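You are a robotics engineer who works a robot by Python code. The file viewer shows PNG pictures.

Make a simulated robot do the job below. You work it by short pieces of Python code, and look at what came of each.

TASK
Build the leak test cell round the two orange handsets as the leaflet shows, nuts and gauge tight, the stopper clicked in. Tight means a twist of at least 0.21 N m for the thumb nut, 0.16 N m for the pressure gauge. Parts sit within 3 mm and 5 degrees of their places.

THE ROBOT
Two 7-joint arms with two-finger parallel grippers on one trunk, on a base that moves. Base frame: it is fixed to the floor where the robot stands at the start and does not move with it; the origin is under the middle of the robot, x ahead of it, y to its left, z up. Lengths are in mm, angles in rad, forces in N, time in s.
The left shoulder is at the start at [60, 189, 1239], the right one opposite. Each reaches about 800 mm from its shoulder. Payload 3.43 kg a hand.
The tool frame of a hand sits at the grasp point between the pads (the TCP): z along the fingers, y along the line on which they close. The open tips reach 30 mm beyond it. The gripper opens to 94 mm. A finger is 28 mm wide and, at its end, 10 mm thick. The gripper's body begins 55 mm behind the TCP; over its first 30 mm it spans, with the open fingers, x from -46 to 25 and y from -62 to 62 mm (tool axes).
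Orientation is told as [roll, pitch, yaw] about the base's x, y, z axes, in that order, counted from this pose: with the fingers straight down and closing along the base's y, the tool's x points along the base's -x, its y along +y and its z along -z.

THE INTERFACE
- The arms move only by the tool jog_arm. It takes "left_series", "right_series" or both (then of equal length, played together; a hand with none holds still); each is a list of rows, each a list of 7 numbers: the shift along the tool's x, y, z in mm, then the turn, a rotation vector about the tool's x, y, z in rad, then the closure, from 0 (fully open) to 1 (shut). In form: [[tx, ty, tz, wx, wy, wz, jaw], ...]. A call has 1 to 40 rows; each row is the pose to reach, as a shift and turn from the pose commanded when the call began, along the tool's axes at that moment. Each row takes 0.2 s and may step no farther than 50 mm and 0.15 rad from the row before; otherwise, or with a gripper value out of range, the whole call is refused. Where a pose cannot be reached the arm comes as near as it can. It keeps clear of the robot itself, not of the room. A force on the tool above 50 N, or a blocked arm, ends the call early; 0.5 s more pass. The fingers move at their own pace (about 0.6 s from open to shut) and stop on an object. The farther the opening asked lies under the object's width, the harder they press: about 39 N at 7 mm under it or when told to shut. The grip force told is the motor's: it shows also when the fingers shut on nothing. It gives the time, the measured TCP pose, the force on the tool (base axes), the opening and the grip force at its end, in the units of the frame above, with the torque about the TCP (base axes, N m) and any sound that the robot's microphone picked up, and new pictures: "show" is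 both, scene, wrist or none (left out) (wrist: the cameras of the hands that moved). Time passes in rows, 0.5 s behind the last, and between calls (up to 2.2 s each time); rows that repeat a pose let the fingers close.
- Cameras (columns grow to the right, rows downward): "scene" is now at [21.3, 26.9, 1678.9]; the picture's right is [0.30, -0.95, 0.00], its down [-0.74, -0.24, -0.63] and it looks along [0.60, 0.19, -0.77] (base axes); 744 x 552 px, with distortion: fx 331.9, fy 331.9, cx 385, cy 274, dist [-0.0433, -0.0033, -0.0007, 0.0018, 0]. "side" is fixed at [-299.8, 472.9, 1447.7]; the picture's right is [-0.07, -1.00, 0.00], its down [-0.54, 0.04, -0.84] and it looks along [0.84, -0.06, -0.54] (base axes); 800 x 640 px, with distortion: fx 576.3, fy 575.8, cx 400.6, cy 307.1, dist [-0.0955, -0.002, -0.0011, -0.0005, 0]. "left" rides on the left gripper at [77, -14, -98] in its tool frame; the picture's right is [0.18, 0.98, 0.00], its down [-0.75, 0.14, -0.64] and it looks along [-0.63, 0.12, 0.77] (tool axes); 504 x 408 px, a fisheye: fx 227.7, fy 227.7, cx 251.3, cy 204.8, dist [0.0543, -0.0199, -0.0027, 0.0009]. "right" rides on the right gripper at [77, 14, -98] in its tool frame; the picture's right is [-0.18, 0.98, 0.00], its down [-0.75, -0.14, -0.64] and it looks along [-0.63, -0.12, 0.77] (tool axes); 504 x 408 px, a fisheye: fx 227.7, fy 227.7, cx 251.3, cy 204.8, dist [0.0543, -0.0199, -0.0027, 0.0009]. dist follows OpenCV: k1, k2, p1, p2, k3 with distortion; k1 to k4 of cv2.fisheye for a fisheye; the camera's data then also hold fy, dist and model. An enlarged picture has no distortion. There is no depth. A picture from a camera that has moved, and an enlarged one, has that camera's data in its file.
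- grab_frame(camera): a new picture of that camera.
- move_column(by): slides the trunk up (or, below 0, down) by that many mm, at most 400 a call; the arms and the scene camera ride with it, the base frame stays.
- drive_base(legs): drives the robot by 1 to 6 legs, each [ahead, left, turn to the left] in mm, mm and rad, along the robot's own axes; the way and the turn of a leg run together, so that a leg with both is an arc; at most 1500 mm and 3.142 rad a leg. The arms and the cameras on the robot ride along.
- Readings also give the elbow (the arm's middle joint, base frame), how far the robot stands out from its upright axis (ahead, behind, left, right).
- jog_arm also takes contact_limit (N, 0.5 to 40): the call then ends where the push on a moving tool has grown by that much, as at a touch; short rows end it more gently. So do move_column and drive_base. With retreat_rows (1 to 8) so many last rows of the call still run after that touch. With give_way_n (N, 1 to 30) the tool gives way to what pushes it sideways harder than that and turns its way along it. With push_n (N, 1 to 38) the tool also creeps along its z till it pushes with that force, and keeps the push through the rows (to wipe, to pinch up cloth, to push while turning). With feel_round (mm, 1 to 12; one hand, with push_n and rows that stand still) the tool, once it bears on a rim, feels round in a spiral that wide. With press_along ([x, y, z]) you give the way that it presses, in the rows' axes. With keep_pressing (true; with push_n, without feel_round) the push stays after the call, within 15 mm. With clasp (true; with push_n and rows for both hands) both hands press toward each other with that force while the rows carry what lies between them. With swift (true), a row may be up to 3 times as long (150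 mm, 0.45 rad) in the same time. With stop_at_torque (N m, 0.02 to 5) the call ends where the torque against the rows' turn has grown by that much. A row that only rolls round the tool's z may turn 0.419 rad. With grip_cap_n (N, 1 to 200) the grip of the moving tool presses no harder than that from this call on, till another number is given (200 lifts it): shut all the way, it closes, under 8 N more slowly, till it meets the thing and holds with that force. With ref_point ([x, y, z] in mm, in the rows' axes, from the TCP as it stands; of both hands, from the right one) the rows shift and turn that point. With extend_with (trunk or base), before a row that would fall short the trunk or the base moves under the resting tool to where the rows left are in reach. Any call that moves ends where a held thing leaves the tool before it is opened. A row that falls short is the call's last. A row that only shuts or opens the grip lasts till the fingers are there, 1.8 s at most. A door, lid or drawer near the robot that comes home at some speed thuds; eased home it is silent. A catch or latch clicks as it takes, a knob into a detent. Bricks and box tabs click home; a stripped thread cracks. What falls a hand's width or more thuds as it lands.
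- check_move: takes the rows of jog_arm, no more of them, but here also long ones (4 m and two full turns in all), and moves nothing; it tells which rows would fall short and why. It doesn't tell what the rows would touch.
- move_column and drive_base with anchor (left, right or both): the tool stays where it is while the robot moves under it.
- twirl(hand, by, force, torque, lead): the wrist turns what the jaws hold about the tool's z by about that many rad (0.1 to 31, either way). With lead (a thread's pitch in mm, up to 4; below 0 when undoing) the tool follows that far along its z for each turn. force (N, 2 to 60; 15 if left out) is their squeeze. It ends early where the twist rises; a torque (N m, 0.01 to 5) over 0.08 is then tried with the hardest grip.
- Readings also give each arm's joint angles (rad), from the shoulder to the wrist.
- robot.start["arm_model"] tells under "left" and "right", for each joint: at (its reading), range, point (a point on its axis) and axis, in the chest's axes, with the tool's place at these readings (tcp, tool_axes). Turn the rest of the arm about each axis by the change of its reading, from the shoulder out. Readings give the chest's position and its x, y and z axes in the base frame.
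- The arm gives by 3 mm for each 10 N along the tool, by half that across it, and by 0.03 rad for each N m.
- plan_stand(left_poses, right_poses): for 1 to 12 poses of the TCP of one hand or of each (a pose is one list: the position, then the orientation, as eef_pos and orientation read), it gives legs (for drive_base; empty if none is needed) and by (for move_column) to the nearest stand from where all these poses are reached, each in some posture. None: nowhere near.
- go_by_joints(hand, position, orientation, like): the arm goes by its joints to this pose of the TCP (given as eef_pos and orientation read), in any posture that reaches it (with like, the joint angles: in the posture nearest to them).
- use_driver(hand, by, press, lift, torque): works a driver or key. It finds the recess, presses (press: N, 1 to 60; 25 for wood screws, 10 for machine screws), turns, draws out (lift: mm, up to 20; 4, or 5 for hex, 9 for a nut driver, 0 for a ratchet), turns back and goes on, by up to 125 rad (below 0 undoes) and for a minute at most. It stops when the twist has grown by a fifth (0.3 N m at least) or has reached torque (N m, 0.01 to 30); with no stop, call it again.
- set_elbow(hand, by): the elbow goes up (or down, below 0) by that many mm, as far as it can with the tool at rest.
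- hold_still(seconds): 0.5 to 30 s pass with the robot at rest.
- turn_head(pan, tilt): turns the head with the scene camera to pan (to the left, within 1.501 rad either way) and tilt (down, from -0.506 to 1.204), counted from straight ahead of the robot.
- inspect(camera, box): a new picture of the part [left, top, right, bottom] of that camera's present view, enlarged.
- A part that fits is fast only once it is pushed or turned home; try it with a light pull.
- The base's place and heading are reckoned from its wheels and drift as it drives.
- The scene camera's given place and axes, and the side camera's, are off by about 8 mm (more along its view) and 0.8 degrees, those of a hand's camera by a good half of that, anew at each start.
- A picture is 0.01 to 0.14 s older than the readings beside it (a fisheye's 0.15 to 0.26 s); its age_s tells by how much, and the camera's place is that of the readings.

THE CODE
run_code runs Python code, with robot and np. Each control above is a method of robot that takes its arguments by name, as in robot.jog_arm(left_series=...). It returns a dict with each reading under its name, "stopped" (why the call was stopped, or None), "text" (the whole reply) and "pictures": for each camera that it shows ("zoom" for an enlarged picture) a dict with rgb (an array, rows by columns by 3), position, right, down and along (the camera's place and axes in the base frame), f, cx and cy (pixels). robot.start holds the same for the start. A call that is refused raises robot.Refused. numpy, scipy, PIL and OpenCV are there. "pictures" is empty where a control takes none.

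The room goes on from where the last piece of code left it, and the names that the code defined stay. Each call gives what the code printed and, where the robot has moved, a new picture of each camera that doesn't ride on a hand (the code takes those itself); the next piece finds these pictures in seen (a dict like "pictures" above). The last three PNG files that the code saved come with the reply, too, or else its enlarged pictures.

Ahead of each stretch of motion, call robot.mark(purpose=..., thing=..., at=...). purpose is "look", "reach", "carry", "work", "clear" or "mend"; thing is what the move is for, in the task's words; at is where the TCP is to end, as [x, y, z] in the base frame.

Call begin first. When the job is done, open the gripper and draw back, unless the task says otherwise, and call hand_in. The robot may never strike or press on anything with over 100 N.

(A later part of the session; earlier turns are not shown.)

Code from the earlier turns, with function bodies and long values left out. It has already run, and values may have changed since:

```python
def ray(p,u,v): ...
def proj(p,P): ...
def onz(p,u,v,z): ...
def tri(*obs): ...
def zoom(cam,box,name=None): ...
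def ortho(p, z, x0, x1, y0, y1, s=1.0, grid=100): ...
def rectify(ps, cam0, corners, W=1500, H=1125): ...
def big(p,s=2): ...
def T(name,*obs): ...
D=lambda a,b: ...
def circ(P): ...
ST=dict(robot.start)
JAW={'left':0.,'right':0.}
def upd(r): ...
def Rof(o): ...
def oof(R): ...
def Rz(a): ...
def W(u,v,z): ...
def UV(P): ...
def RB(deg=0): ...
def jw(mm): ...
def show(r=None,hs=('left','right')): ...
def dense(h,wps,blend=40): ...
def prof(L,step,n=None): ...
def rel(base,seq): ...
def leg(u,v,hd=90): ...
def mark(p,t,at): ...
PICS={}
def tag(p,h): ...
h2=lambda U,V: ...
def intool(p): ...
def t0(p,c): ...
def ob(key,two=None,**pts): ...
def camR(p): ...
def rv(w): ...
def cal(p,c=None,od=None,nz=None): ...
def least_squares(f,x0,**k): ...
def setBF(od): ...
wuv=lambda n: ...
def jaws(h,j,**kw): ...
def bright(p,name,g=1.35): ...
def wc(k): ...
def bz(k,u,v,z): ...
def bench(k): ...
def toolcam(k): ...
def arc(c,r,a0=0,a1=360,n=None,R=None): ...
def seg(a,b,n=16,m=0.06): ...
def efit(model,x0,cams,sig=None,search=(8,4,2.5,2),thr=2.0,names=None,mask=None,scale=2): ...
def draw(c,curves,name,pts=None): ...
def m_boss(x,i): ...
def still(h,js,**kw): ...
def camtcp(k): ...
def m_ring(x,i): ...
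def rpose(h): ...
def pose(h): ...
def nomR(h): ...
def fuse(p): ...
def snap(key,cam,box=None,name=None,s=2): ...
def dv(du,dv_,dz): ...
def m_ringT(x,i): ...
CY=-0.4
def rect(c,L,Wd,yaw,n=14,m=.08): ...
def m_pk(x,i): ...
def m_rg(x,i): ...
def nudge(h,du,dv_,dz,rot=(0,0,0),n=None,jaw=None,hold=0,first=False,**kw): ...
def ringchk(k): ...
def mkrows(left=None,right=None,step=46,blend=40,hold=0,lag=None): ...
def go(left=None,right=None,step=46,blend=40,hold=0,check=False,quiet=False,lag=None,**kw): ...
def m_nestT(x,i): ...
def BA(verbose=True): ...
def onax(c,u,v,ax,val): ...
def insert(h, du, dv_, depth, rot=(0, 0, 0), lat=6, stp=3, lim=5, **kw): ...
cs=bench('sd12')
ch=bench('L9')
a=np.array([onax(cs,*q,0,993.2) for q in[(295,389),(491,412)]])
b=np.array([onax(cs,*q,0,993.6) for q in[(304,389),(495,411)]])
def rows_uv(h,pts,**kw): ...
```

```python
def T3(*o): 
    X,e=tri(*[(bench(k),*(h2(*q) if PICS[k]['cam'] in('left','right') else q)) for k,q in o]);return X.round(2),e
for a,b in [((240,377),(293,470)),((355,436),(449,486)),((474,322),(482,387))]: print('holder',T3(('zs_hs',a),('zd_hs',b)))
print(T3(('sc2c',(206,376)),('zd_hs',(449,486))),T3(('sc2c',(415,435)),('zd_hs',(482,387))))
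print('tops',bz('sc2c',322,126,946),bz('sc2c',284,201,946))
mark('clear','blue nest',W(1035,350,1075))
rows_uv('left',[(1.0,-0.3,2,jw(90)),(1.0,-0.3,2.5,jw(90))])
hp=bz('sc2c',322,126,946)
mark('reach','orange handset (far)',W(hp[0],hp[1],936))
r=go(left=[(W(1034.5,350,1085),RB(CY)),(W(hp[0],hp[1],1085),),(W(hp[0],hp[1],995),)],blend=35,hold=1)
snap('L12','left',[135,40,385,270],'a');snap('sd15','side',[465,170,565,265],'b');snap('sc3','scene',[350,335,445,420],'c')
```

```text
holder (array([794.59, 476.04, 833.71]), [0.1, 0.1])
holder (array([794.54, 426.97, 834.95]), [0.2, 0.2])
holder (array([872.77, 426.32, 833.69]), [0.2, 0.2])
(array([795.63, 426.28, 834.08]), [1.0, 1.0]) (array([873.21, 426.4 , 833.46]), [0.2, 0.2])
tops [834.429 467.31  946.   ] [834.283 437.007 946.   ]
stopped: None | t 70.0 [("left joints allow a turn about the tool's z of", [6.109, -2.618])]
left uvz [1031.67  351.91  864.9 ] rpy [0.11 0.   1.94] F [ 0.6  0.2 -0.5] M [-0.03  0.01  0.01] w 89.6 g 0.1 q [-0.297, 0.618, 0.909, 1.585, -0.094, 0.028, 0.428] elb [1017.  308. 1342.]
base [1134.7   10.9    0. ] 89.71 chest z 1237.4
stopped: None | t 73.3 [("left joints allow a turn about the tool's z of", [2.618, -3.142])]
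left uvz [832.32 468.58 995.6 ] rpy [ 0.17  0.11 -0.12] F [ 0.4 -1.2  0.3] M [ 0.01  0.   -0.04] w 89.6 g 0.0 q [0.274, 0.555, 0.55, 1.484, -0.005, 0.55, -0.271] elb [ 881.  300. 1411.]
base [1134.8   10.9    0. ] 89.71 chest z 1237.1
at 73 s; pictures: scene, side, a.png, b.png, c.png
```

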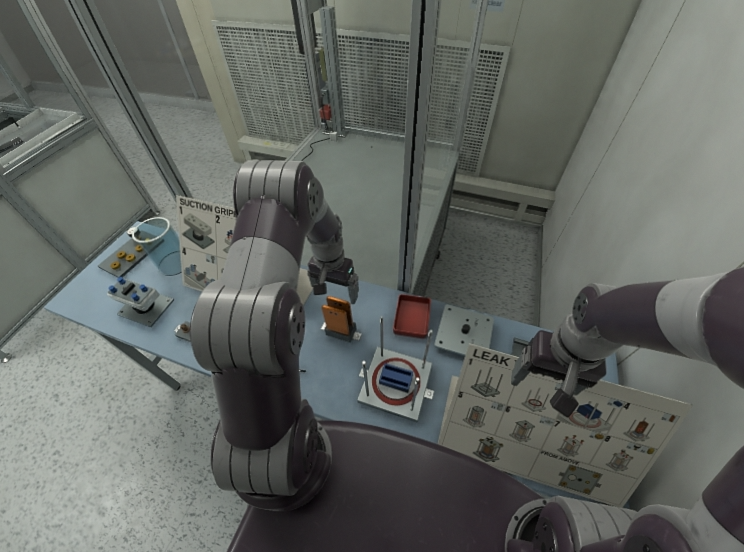

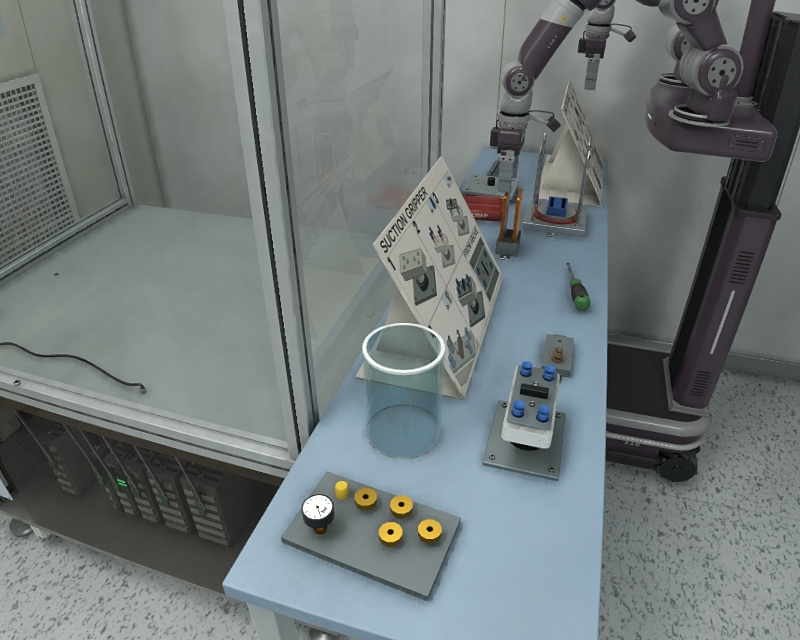

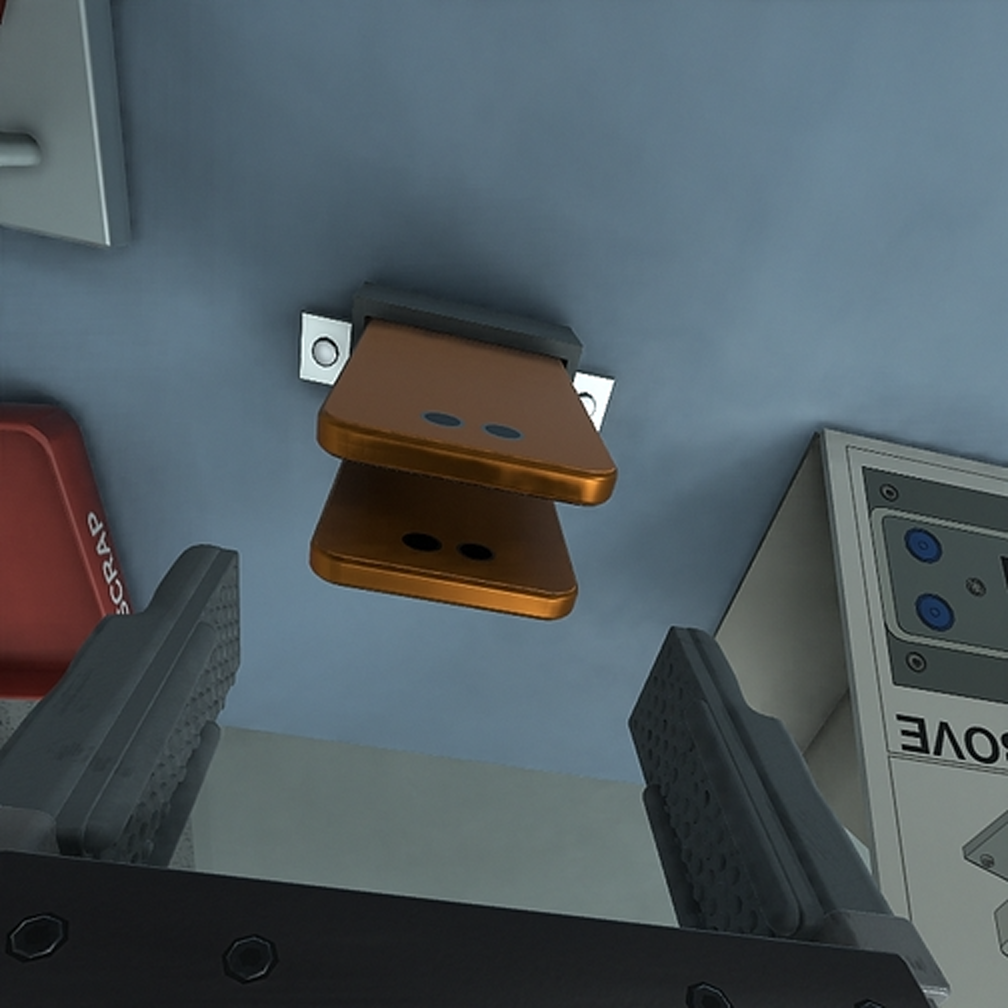

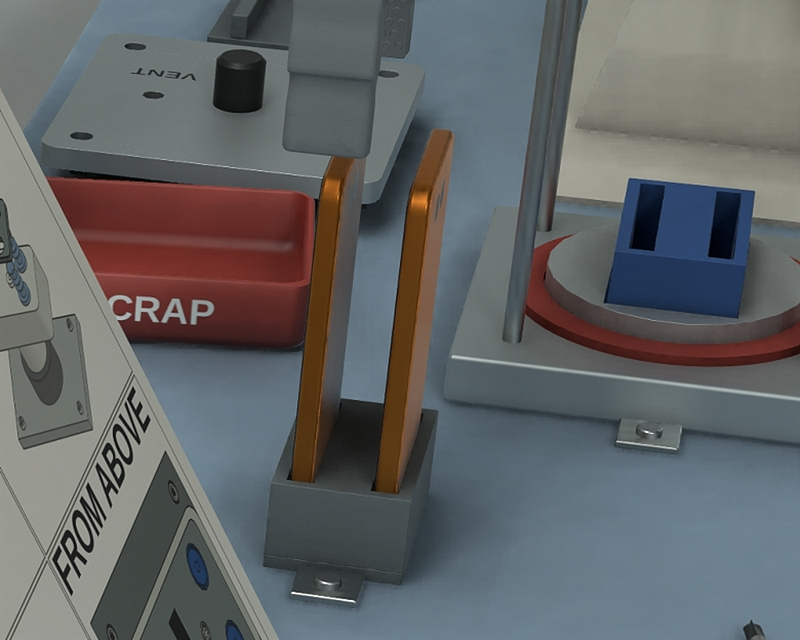

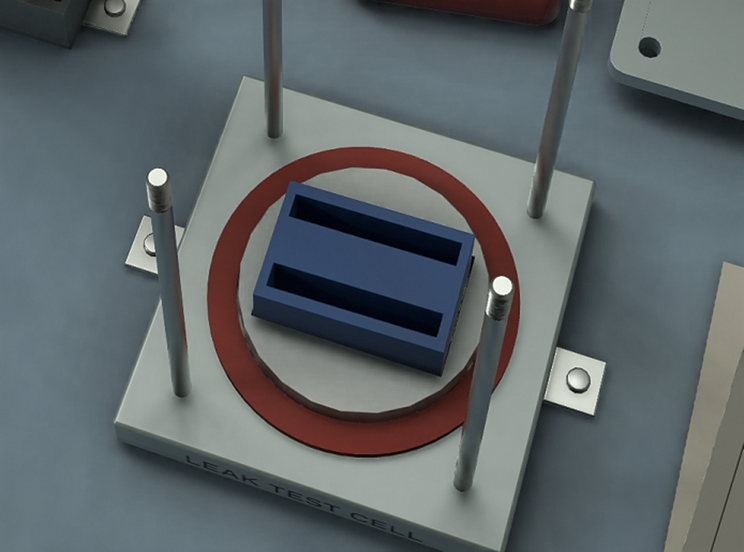

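```python
for n,a,b,c in [('far+',(421,542),(337,171),(379,113)),('far-',(476,551),(298,159),(357,133)),('near+',(442,419),(300,246),(453,151)),('near-',(503,431),(259,234),(431,170))]:
    print(n,T3(('L12',a),('sc2c',b),('zs_hs',c)))
def slab(x,which):
    # x: top centre u,v,z ; rot (deg) about u,v,z ; width, thickness
    c=x[:3];R=rv(np.radians(x[3:6]));Wd,Th=x[6:8]
    P=lambda a,b,d:c+R@np.array([a*Wd/2,b*Th/2,-d])
    E={'topfar':seg(P(-.75,1,0),P(.75,1,0)),'topnear':seg(P(-.75,-1,0),P(.75,-1,0))}
    for nm,a,b in(('Ln',-1,-1),('Rn',1,-1),('Lf',-1,1),('Rf',1,1)):
        E[nm]=seg(P(a,b,10),P(a,b,108),24);E[nm+'s']=seg(P(a,b,10),P(a,b,40),14)
    return [E[w] for w in which]
HS={}
for nm,v,w0 in(('far',467,['topfar','Lns','Rns']),('near',437,['topfar','Ln','Rn'])):
    Ws=[w0,['Lf','Ln','Rn','topfar'],['topfar','Rf','Lns'],['topfar','Lf','Rns']]
    HS[nm]=efit(lambda x,i:slab(x,Ws[i]),[834.3,v,946,0,0,-.4,68,8.5],[bench(k) for k in('L12','zd_hs','sc2c','zs_hs')],search=(5,3,2.5,2),names='abc' if nm=='far' else None)
c=toolcam('L4')
print([onz(c,*h2(*q),11.2)[:2].round(1) for q in[(261,489),(620,548),(604,586),(261,532),(259,616),(572,660),(561,689),(259,648),(241,460),(649,529),(569,705),(241,660)]])
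print(UV(pose('left')[0]))
```

```text
far+ (array([840.98, 461.49, 931.51]), [0.7, 0.5, 0.7])
far- (array([827.05, 461.44, 931.72]), [0.7, 0.3, 0.6])
near+ (array([840.74, 431.62, 931.  ]), [0.6, 0.5, 0.5])
near- (array([826.74, 431.46, 931.69]), [0.6, 0.5, 0.6])
fit [833.79 465.99 945.83   0.03  -0.32  -0.4   67.44   7.7 ] n 202 med px 0.22 sd [0.08 0.05 0.12 0.04 0.13 0.04 0.09 0.05]
fit [833.34 435.83 946.55  -0.01  -0.04  -0.57  66.89   7.4 ] n 232 med px 0.34 sd [0.07 0.04 0.16 0.04 0.07 0.04 0.09 0.05]
[array([ 19.8, -35.4]), array([20.1, 34.8]), array([10.7, 34.8]), array([ 10.5, -35.2]), array([-10.6, -35.3]), array([-10.3,  34.9]), array([-19.6,  35.2]), array([-19.9, -35.2]), array([ 25., -39.]), array([25.3, 38.7]), array([-24.4,  38.8]), array([-24.3, -39.2])]
[832.202 468.336 994.835]
at 73 s; pictures: a.png, b.png, c.png
```

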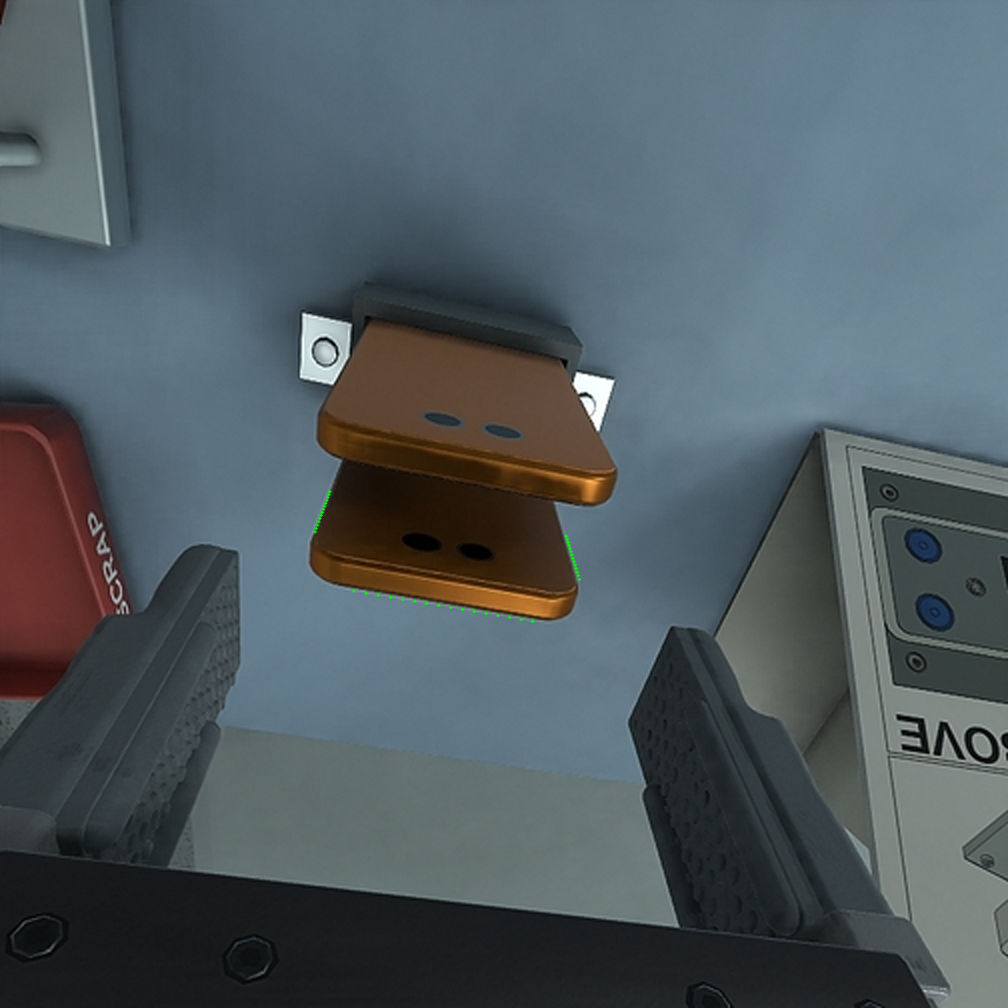

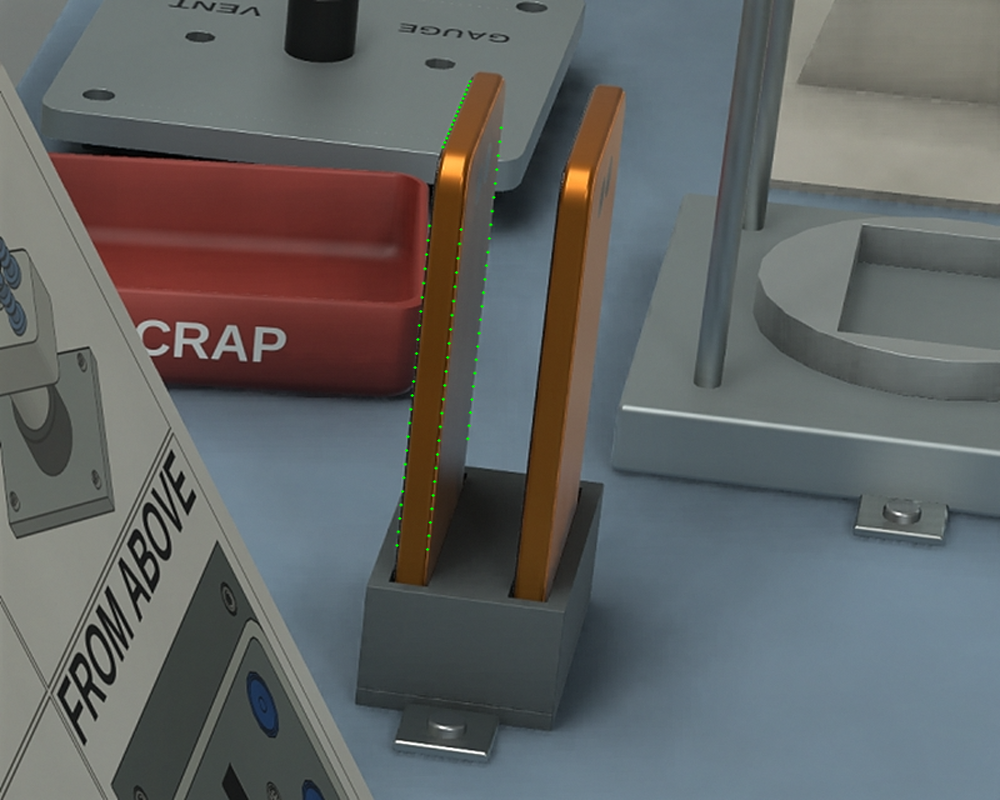

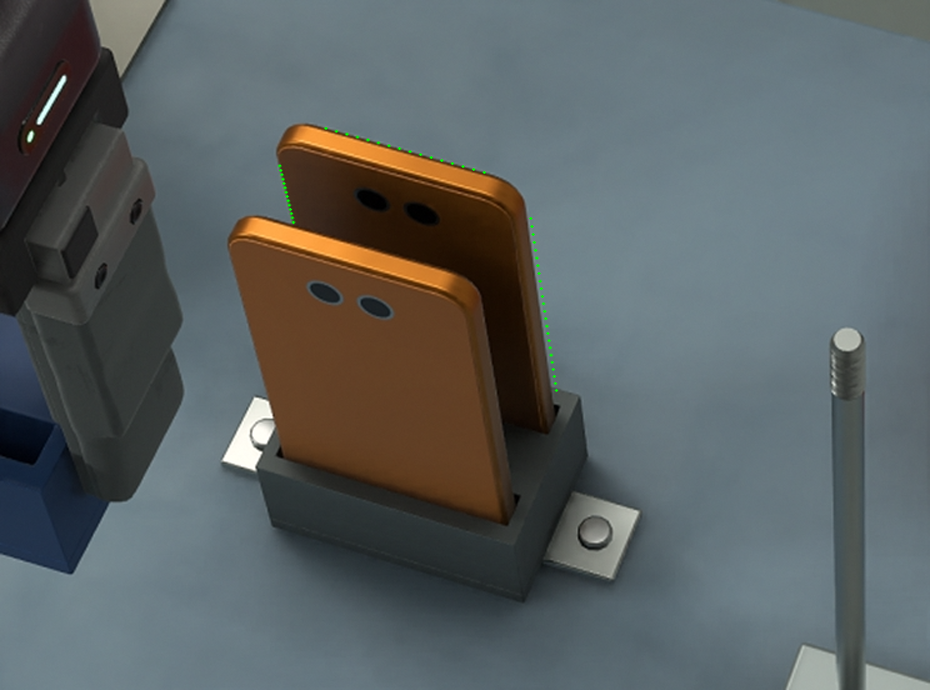

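```python
mark('reach','orange handset (far)',W(833.6,466,944))
r=go(left=[(W(833.6,466,944),RB(CY),jw(80))],step=25,hold=1)
snap('L13','left',[135,40,385,270])
x=efit(lambda x,i:slab(x,['topfar','Lns','Rns']),HS['far'],[bench('L13')],sig=[9,9,.01,.01,.01,1,.01,.01])
print('offset',x[:3]-UV(pose('left')[0]))
e=x[:3]-UV(pose('left')[0])
if np.abs(e[:2]).max()<3:
    rows_uv('left',[(e[0],e[1],0,jw(74))])
    jaws('left',1.0)
snap('L14','left',[135,40,385,270],'a');snap('sd16','side',[465,160,565,265],'b')
```

```text
stopped: None | t 74.6 [("left joints allow a turn about the tool's z of", [2.618, -3.142])]
left uvz [836.12 464.71 944.4 ] rpy [ 0.17  0.   -0.64] F [-0.3  0.7 -0.2] M [-0.03  0.01 -0.02] w 79.8 g 0.1 q [0.267, 0.665, 0.592, 1.433, -0.009, 0.449, -0.271] elb [ 874.  320. 1379.]
base [1134.8   10.9    0. ] 89.71 chest z 1237.1
fit [834.55 466.08 945.83   0.03  -0.32  -3.24  67.44   7.69] n 37 med px 0.15 sd [0.06 0.09 0.01 0.01 0.01 0.27 0.01 0.01]
offset [-1.27   0.749  1.108]
stopped: None | t 75.2 [("left joints allow a turn about the tool's z of", [2.618, -3.142])]
left uvz [835.1  465.92 947.  ] rpy [ 0.17  0.11 -0.64] F [ 0.1 -1.   0.5] M [ 0.02 -0.02  0.02] w 73.8 g 0.0 q [0.271, 0.667, 0.588, 1.431, -0.009, 0.454, -0.274] elb [ 874.  320. 1379.]
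base [1134.8   10.9    0. ] 89.71 chest z 1237.1
stopped: None | t 76.3 [('left_mean force', [0.1, -0.28, 0.44]), ('right_mean force', [-0.19, 0.18, -0.05]), ("left joints allow a turn about the tool's z of", [2.618, -3.142])]
left uvz [835.08 465.69 947.  ] rpy [ 0.17  0.   -0.64] F [-0.8  0.9  0.2] M [-0.01 -0.06  0.01] w 67.4 g 38.8 q [0.271, 0.665, 0.588, 1.433, -0.007, 0.452, -0.274] elb [ 876.  318. 1383.]
base [1134.8   10.9    0. ] 89.71 chest z 1237.1
at 76 s; pictures: scene, side, a.png, b.png
```

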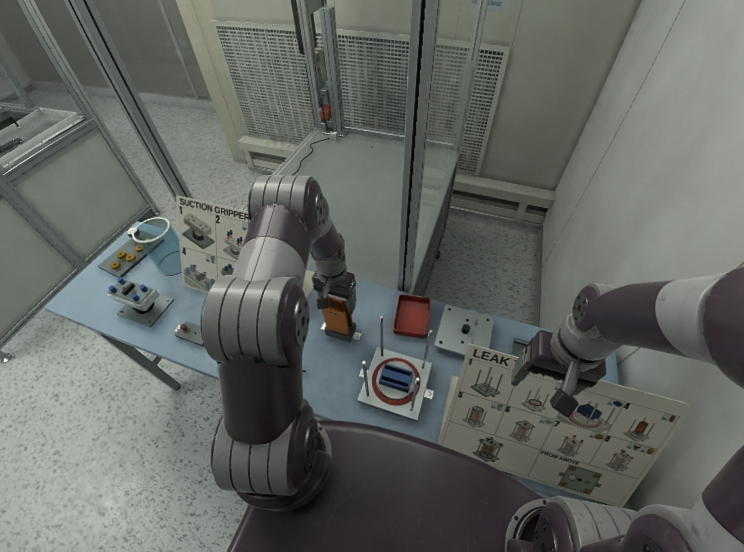

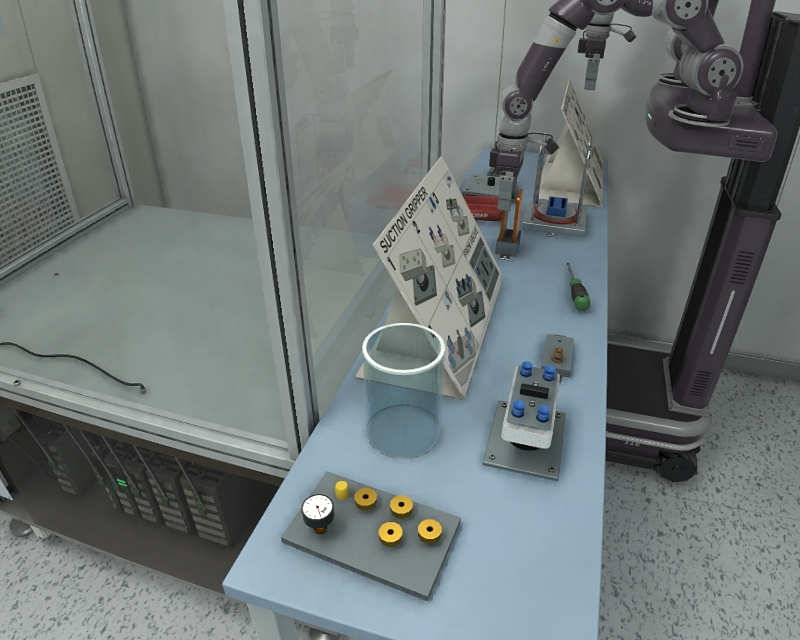

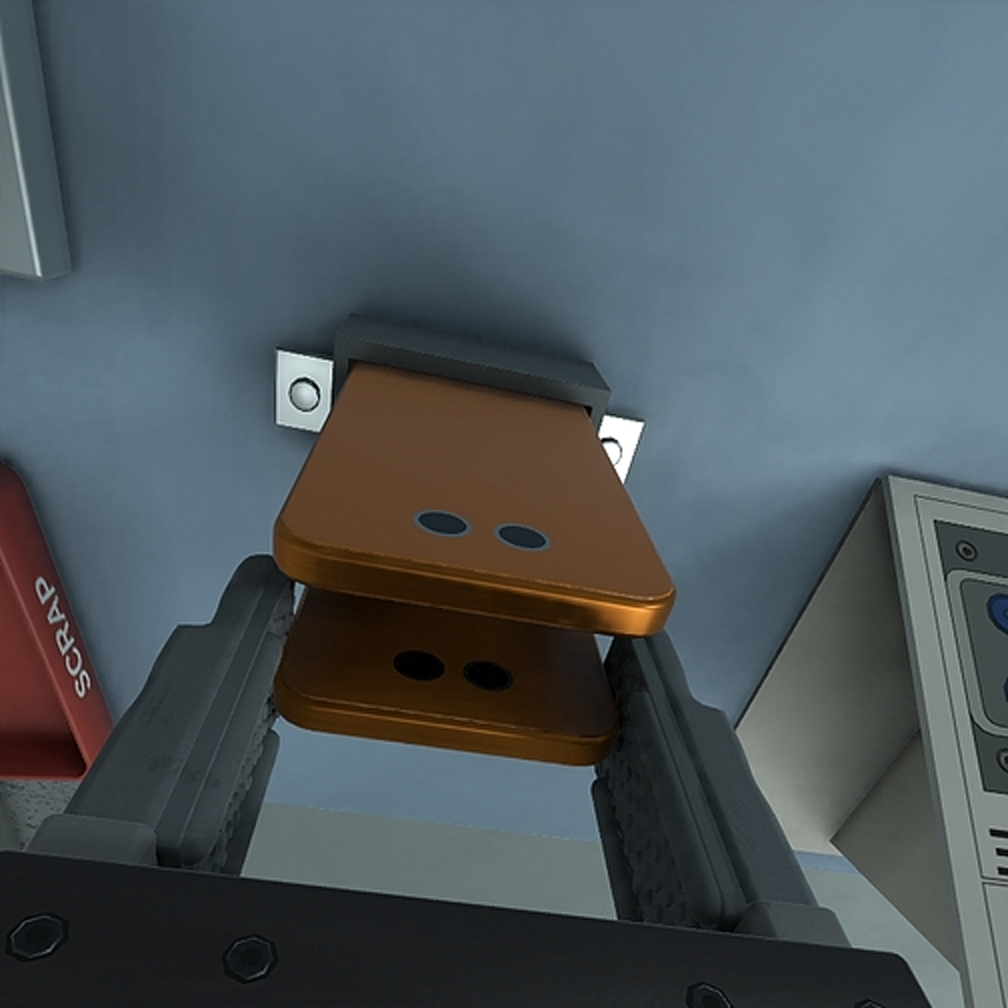

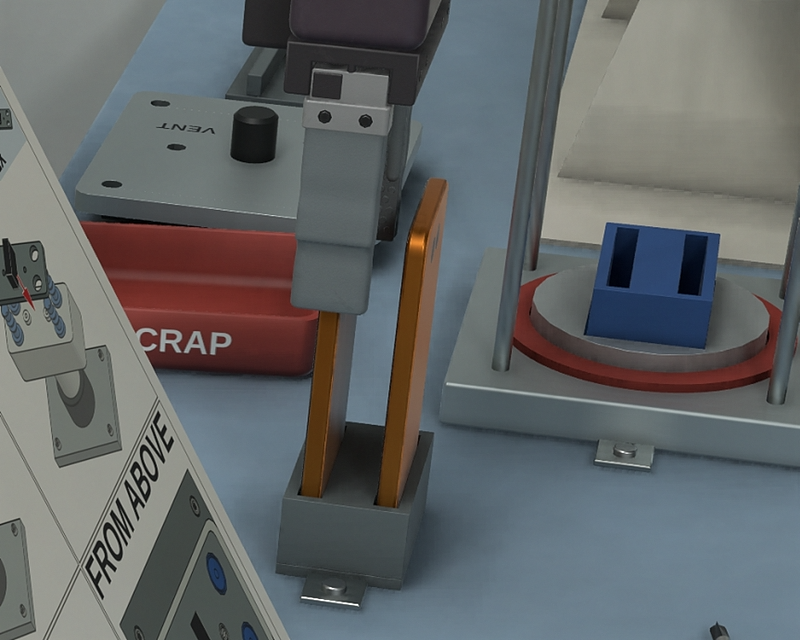

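```python
mark('carry','orange handset (far)',W(1034,365,967))
t=UV(pose('left')[0])
r=go(left=[(W(t[0],t[1],1120),),(W(880,365,1115),RB(CY)),(W(1034,365,1060),),(W(1034,365,1004),)],blend=[18,30,25],step=36,hold=1)
snap('L15','left',[170,70,330,200],'a');snap('sd17','side',[520,168,600,232],'b');snap('sc4','scene',[360,335,440,405],'c')
```

```text
stopped: None | t 80.2 [("left joints allow a turn about the tool's z of", [3.142, -2.618])]
left uvz [1033.12  363.68 1003.7 ] rpy [-0.23 -0.06 -0.7 ] F [ 0.4  0.1 -1.9] M [ 0.03 -0.01 -0.03] w 67.4 g 38.6 q [-0.288, 0.239, 0.723, 1.859, 0.01, 0.318, 0.267] elb [1000.  249. 1456.]
base [1134.8   10.9    0. ] 89.71 chest z 1237.3
at 80 s; pictures: scene, side, a.png, b.png, c.png
```

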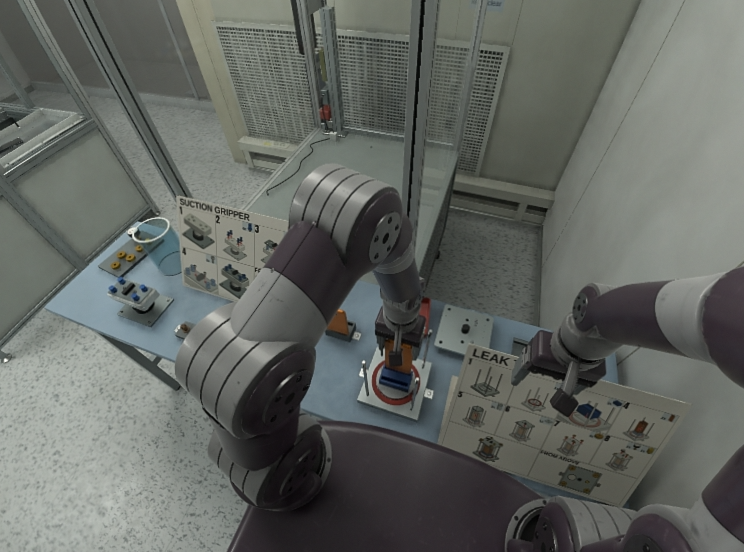

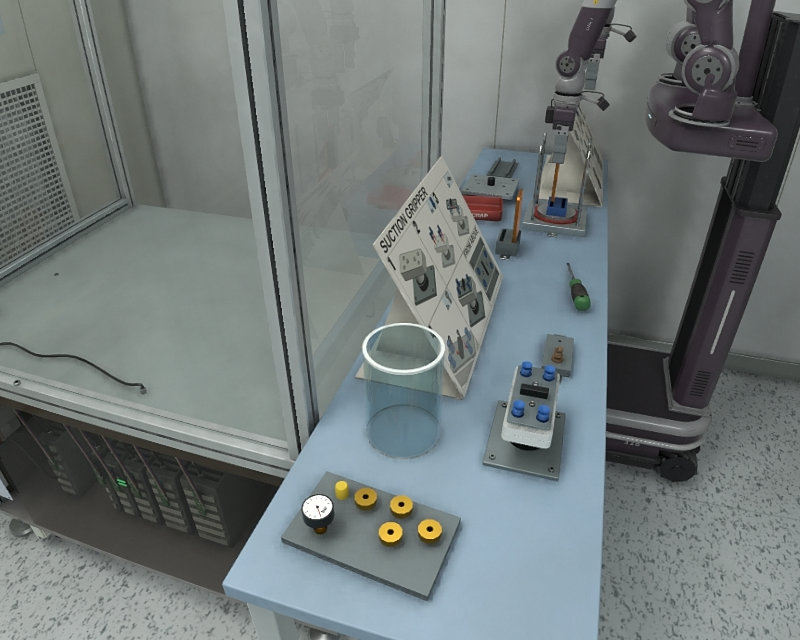

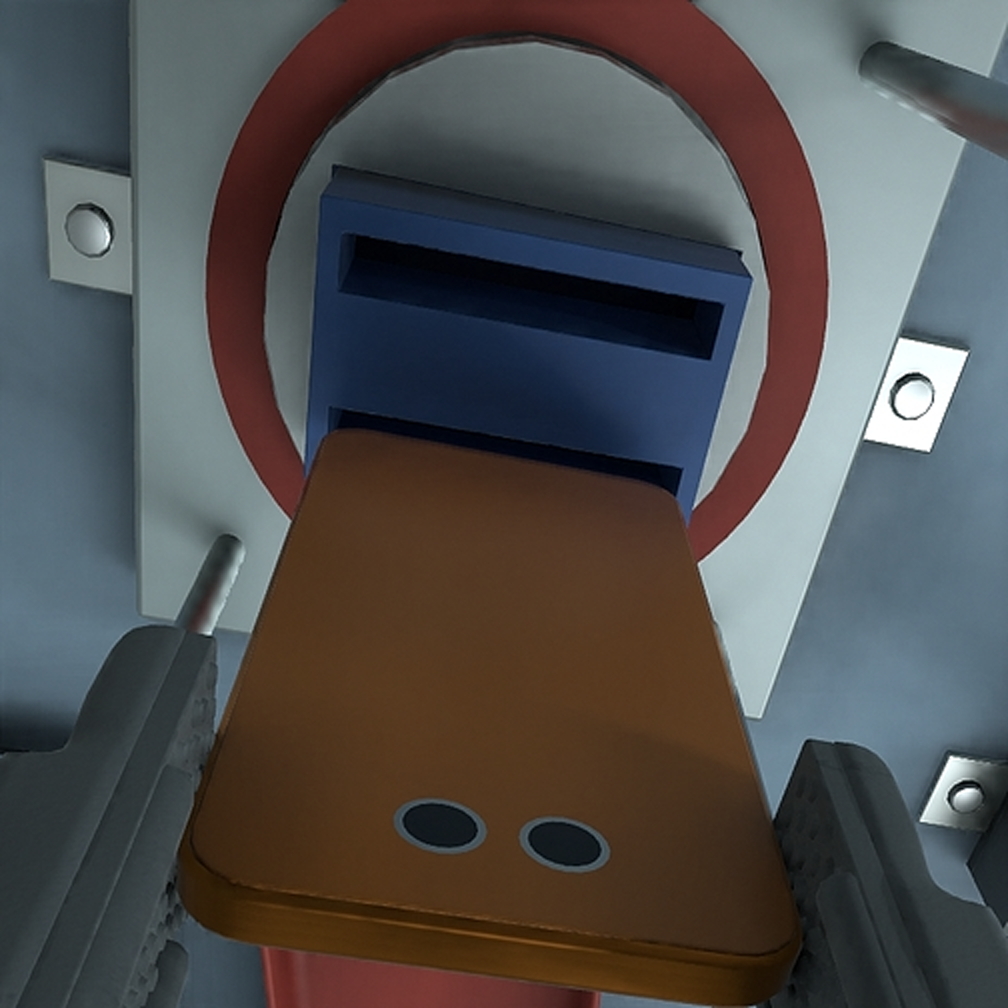

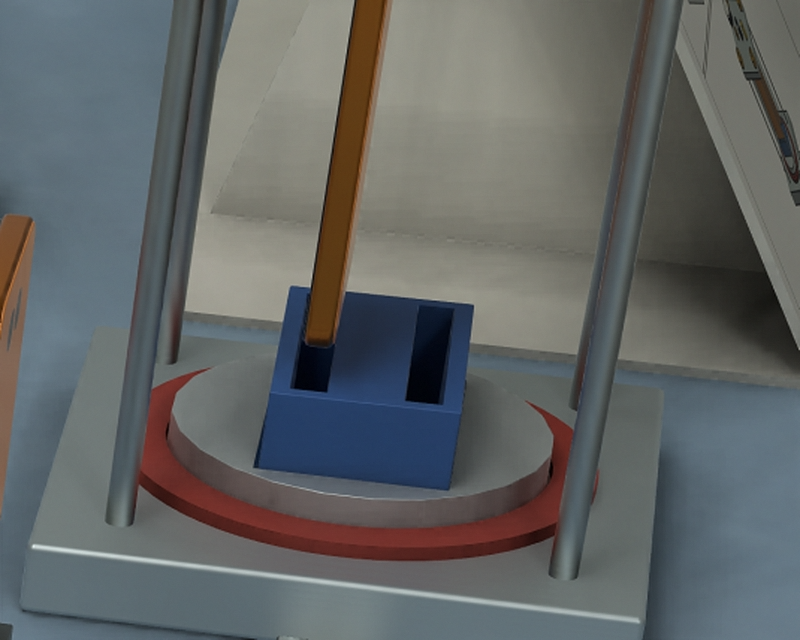

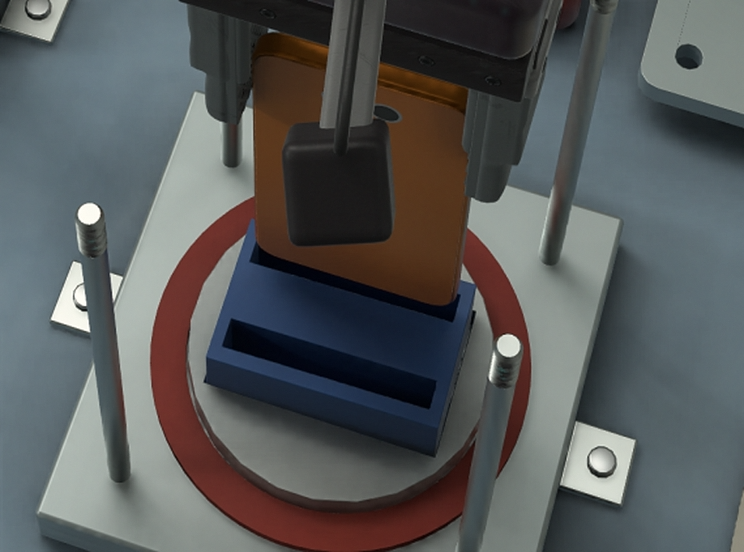

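```python
cs=bench('sd17');ch=bench('L15')
a=np.array([onz(cs,*q,854) for q in[(293,388),(328,392),(406,400),(442,404),(419,306),(453,308)]]);print(a)
b=np.array([onax(cs,*q,0,a[0,0]+1) for q in[(304.5,330),(334,332),(354,0),(385,0)]]);print(b)
a=np.array([onz(ch,*h2(*q),854) for q in[(330,406),(683,468),(343,232),(726,304)]]);print(a)
b=np.array([onz(ch,*h2(*q),861) for q in[(400,433),(620,474)]]);print(b)
b=np.array([onax(ch,*h2(*q),1,b[:,1].mean()) for q in[(313,462),(682,515),(198,820),(787,870)]]);print(b,b[:2].mean(0),a[:2].mean(0))
```

```text
[[ 998.395  368.759  854.   ]
 [ 998.33   359.579  854.   ]
 [ 998.812  339.26   854.   ]
 [ 998.823  329.913  854.   ]
 [1066.523  340.075  854.   ]
 [1067.739  330.995  854.   ]]
[[999.395 368.067 870.221]
 [999.395 360.425 870.56 ]
 [999.395 368.106 960.664]
 [999.395 360.423 961.429]]
[[1068.246  360.292  854.   ]
 [ 998.305  359.576  854.   ]
 [1068.439  330.369  854.   ]
 [ 998.376  329.496  854.   ]]
[[1054.132  360.617  861.   ]
 [1011.322  360.671  861.   ]]
[[1067.631  360.644  884.13 ]
 [1000.639  360.644  877.174]
 [1065.747  360.644  993.905]
 [ 999.462  360.644  986.69 ]] [1034.135  360.644  880.652] [1033.276  359.934  854.   ]
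at 80 s; pictures: none, as the robot has not moved
```

```python
r=insert('left',0,0,40,rot=(0,0.35,0.6),lat=3,stp=3,lim=4)
snap('L16','left',[170,70,330,200],'a');snap('sd18','side',[520,168,600,232],'b')
```

```text
stopped: stopped in row 14 (left hand): the force on the tool changed by as much as was asked; the commanded pose now lies on the row's line, as far along as the tool got | t 83.6 [("left joints allow a turn about the tool's z of", [3.316, -2.618]), ('stopped in row 14 (left hand)', "the force on the tool changed by as much as was asked; the commanded pose now lies on the row's line, as far along as the tool got")]
left uvz [1034.18  365.07  966.4 ] rpy [ 0.4  -0.34  0.16] F [ 0.3 -0.4  0.1] M [-0.05 -0.06 -0.01] w 67.4 g 38.8 q [-0.297, 0.344, 0.768, 1.796, -0.035, 0.23, 0.333] elb [1007.  271. 1426.]
base [1134.8   10.9    0. ] 89.71 chest z 1237.3
at 84 s; pictures: scene, side, a.png, b.png
```

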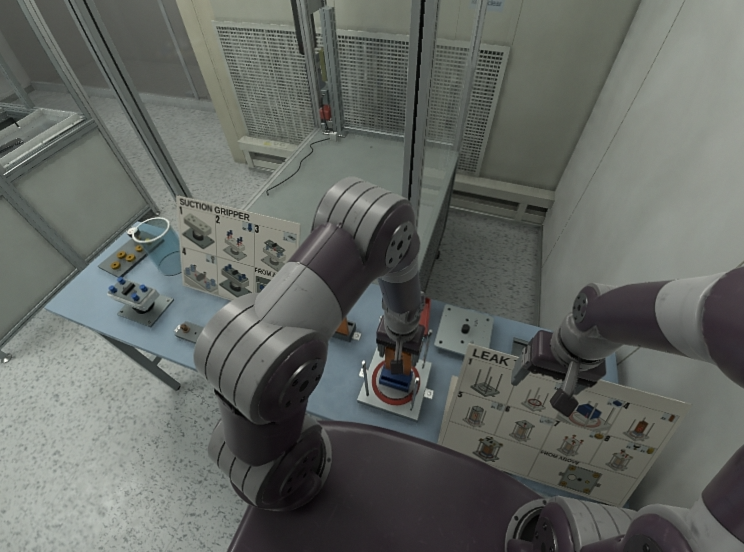

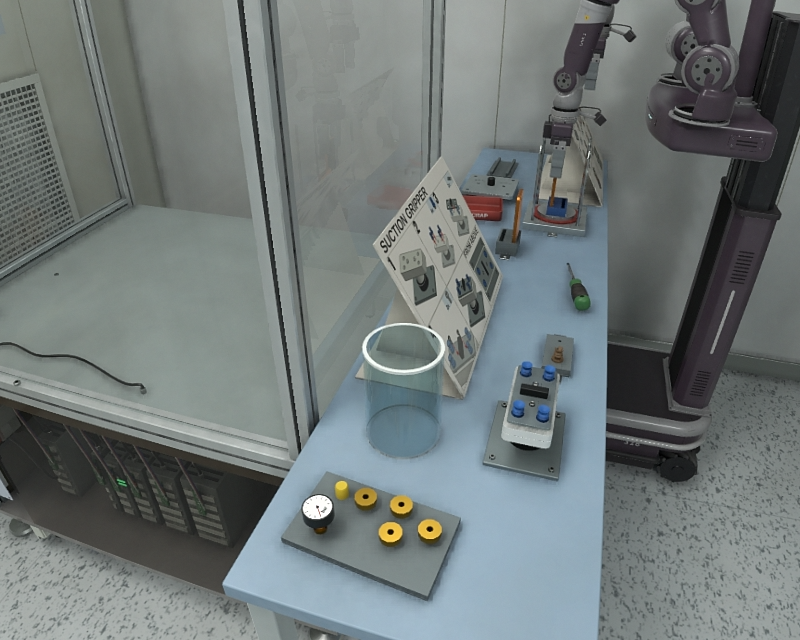

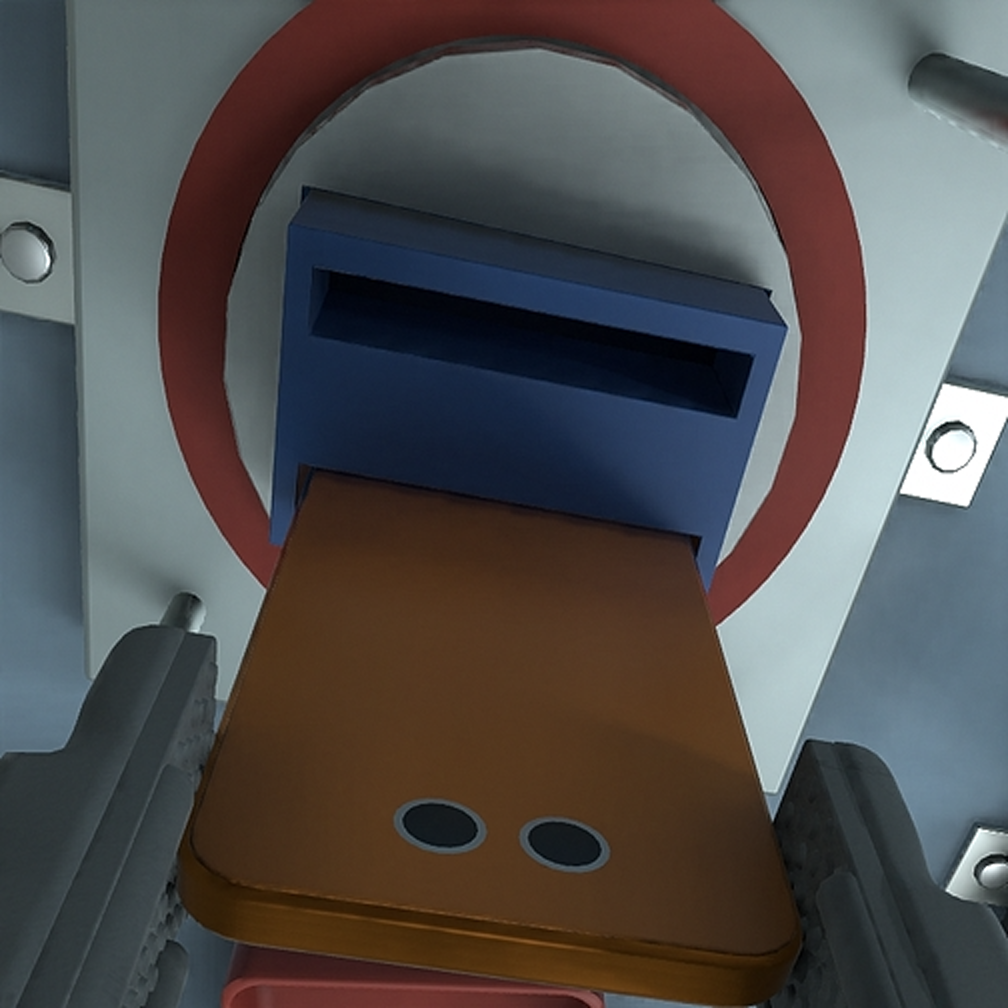

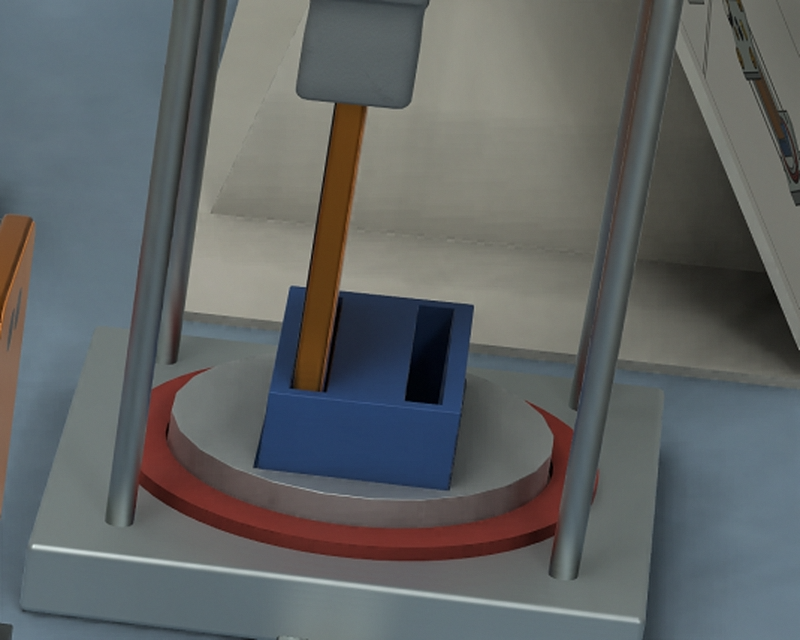

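```python
mark('clear','orange handset (far)',W(1034,365,1020))
jaws('left',jw(82))
mark('reach','orange handset (near)',W(834,436,946))
r=go(left=[(W(1034,365,1020),),(W(880,365,1020),RB(CY)),(W(834,436,1010),),(W(834,436,946),)],blend=[18,30,22],step=36,hold=1)
snap('L17','left',[135,40,385,270],'a')
x=efit(lambda x,i:slab(x,['topfar','Ln','Rn']),HS['near'],[bench('L17')],sig=[9,9,.01,.01,.3,.2,.01,.01],names='a')
e=x[:3]-UV(pose('left')[0]);print('offset',e)
```

```text
stopped: None | t 84.2 [('left_mean force', [0.16, 0.28, -0.61]), ('right_mean force', [0.01, 0.17, 0.27]), ("left joints allow a turn about the tool's z of", [3.316, -2.618])]
left uvz [1034.25  363.8   966.6 ] rpy [ 0.4  -0.23  0.16] F [-0.2 -0.2 -0.6] M [-0.01 -0.03  0.  ] w 82.5 g 0.0 q [-0.298, 0.344, 0.766, 1.796, -0.033, 0.232, 0.333] elb [1007.  271. 1426.]
base [1134.8   10.9    0. ] 89.71 chest z 1237.3
stopped: None | t 87.1 [("left joints allow a turn about the tool's z of", [2.618, -3.316])]
left uvz [834.17 436.6  944.2 ] rpy [-0.23  0.34 -0.35] F [-0.6 -0.2 -0.1] M [0. 0. 0.] w 82.5 g 0.1 q [0.295, 0.6, 0.642, 1.511, 0.005, 0.393, -0.307] elb [ 874.  307. 1387.]
base [1134.8   10.9    0. ] 89.71 chest z 1237.7
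fit [834.66 433.98 946.55  -0.    -0.3   -0.73  66.89   7.4 ] n 58 med px 0.52 sd [0.12 0.07 0.01 0.01 0.13 0.17 0.01 0.01]
offset [ 1.283 -3.003  1.928]
at 87 s; pictures: scene, side, a.png
```

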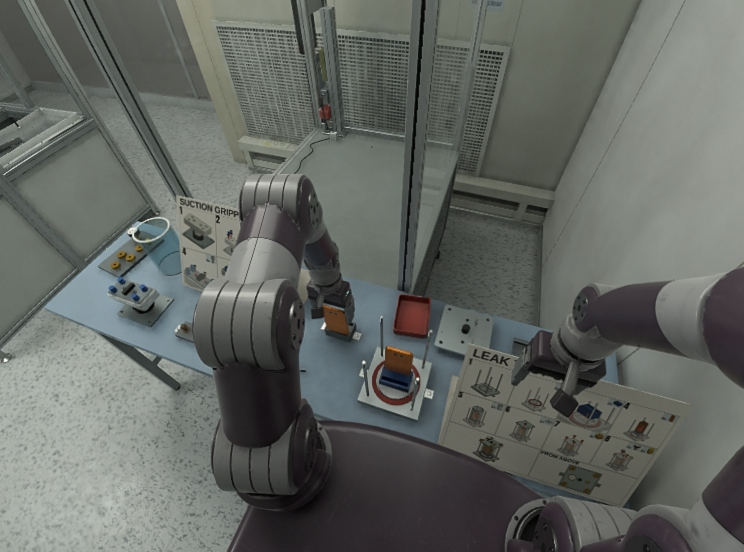

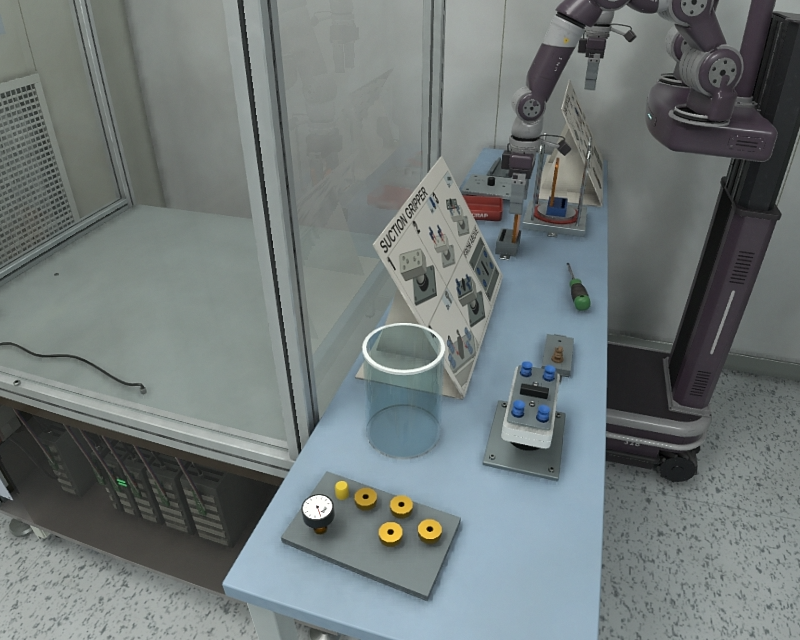

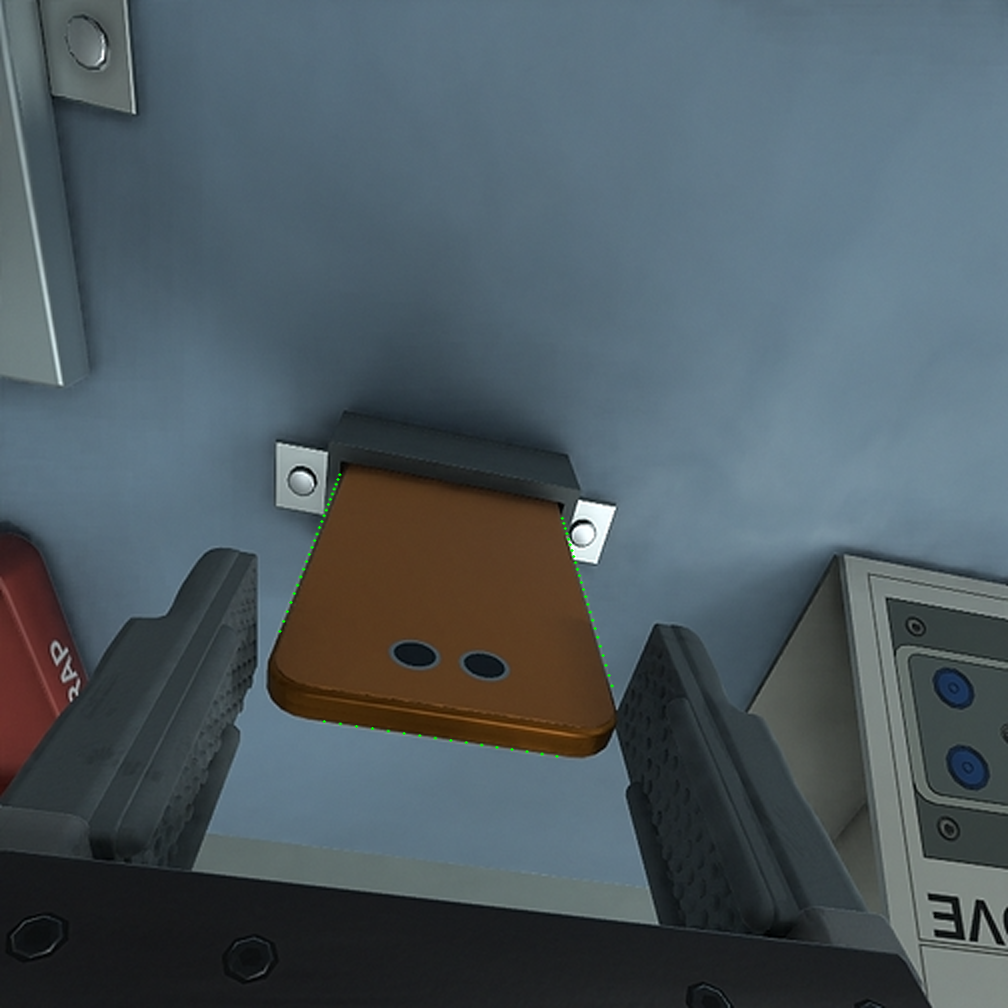

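```python
rows_uv('left',[(1.0,-1.3,0.5,jw(74))])
jaws('left',1.0)
assert 64<ST['left_grip_width']<70
mark('carry','orange handset (near)',W(1034,334.5,967))
t=UV(pose('left')[0])
r=go(left=[(W(t[0],t[1],1040),),(W(880,335,1040),RB(0.2)),(W(1033.5,334.5,1040),),(W(1033.5,334.5,t[2]+57),)],blend=[25,30,18],step=36,hold=1)
snap('L18','left',[170,70,330,200],'a');snap('sd19','side',[520,168,600,232],'b')
```

```text
stopped: None | t 87.7 [("left joints allow a turn about the tool's z of", [2.618, -3.316])]
left uvz [835.41 434.83 945.2 ] rpy [-0.06 -0.06 -0.47] F [-0.4 -0.8  0.9] M [-0.   -0.02 -0.01] w 74.3 g 0.1 q [0.295, 0.586, 0.649, 1.525, 0.005, 0.377, -0.307] elb [ 874.  305. 1391.]
base [1134.8   10.9    0. ] 89.71 chest z 1237.7
stopped: None | t 88.7 [('left_mean force', [0.11, 0.28, -0.16]), ('right_mean force', [0.15, 0.03, 0.02]), ("left joints allow a turn about the tool's z of", [2.618, -3.316])]
left uvz [833.82 436.67 944.7 ] rpy [-0.06  0.   -0.35] F [0.1 0.2 0.2] M [-0.02 -0.02 -0.01] w 67.4 g 39.2 q [0.295, 0.59, 0.648, 1.522, 0.007, 0.38, -0.307] elb [ 874.  308. 1391.]
base [1134.8   10.9    0. ] 89.71 chest z 1237.7
stopped: None | t 92.0 [("left joints allow a turn about the tool's z of", [3.316, -2.618])]
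left uvz [1034.33  333.05 1001.7 ] rpy [-0.11  0.17  0.16] F [ 0.   0.5 -1.6] M [0.03 0.   0.02] w 67.4 g 39.0 q [-0.323, 0.178, 0.754, 1.951, 0.014, 0.26, 0.311] elb [1005.  234. 1461.]
base [1134.8   10.9    0. ] 89.71 chest z 1237.1
at 92 s; pictures: scene, side, a.png, b.png
```

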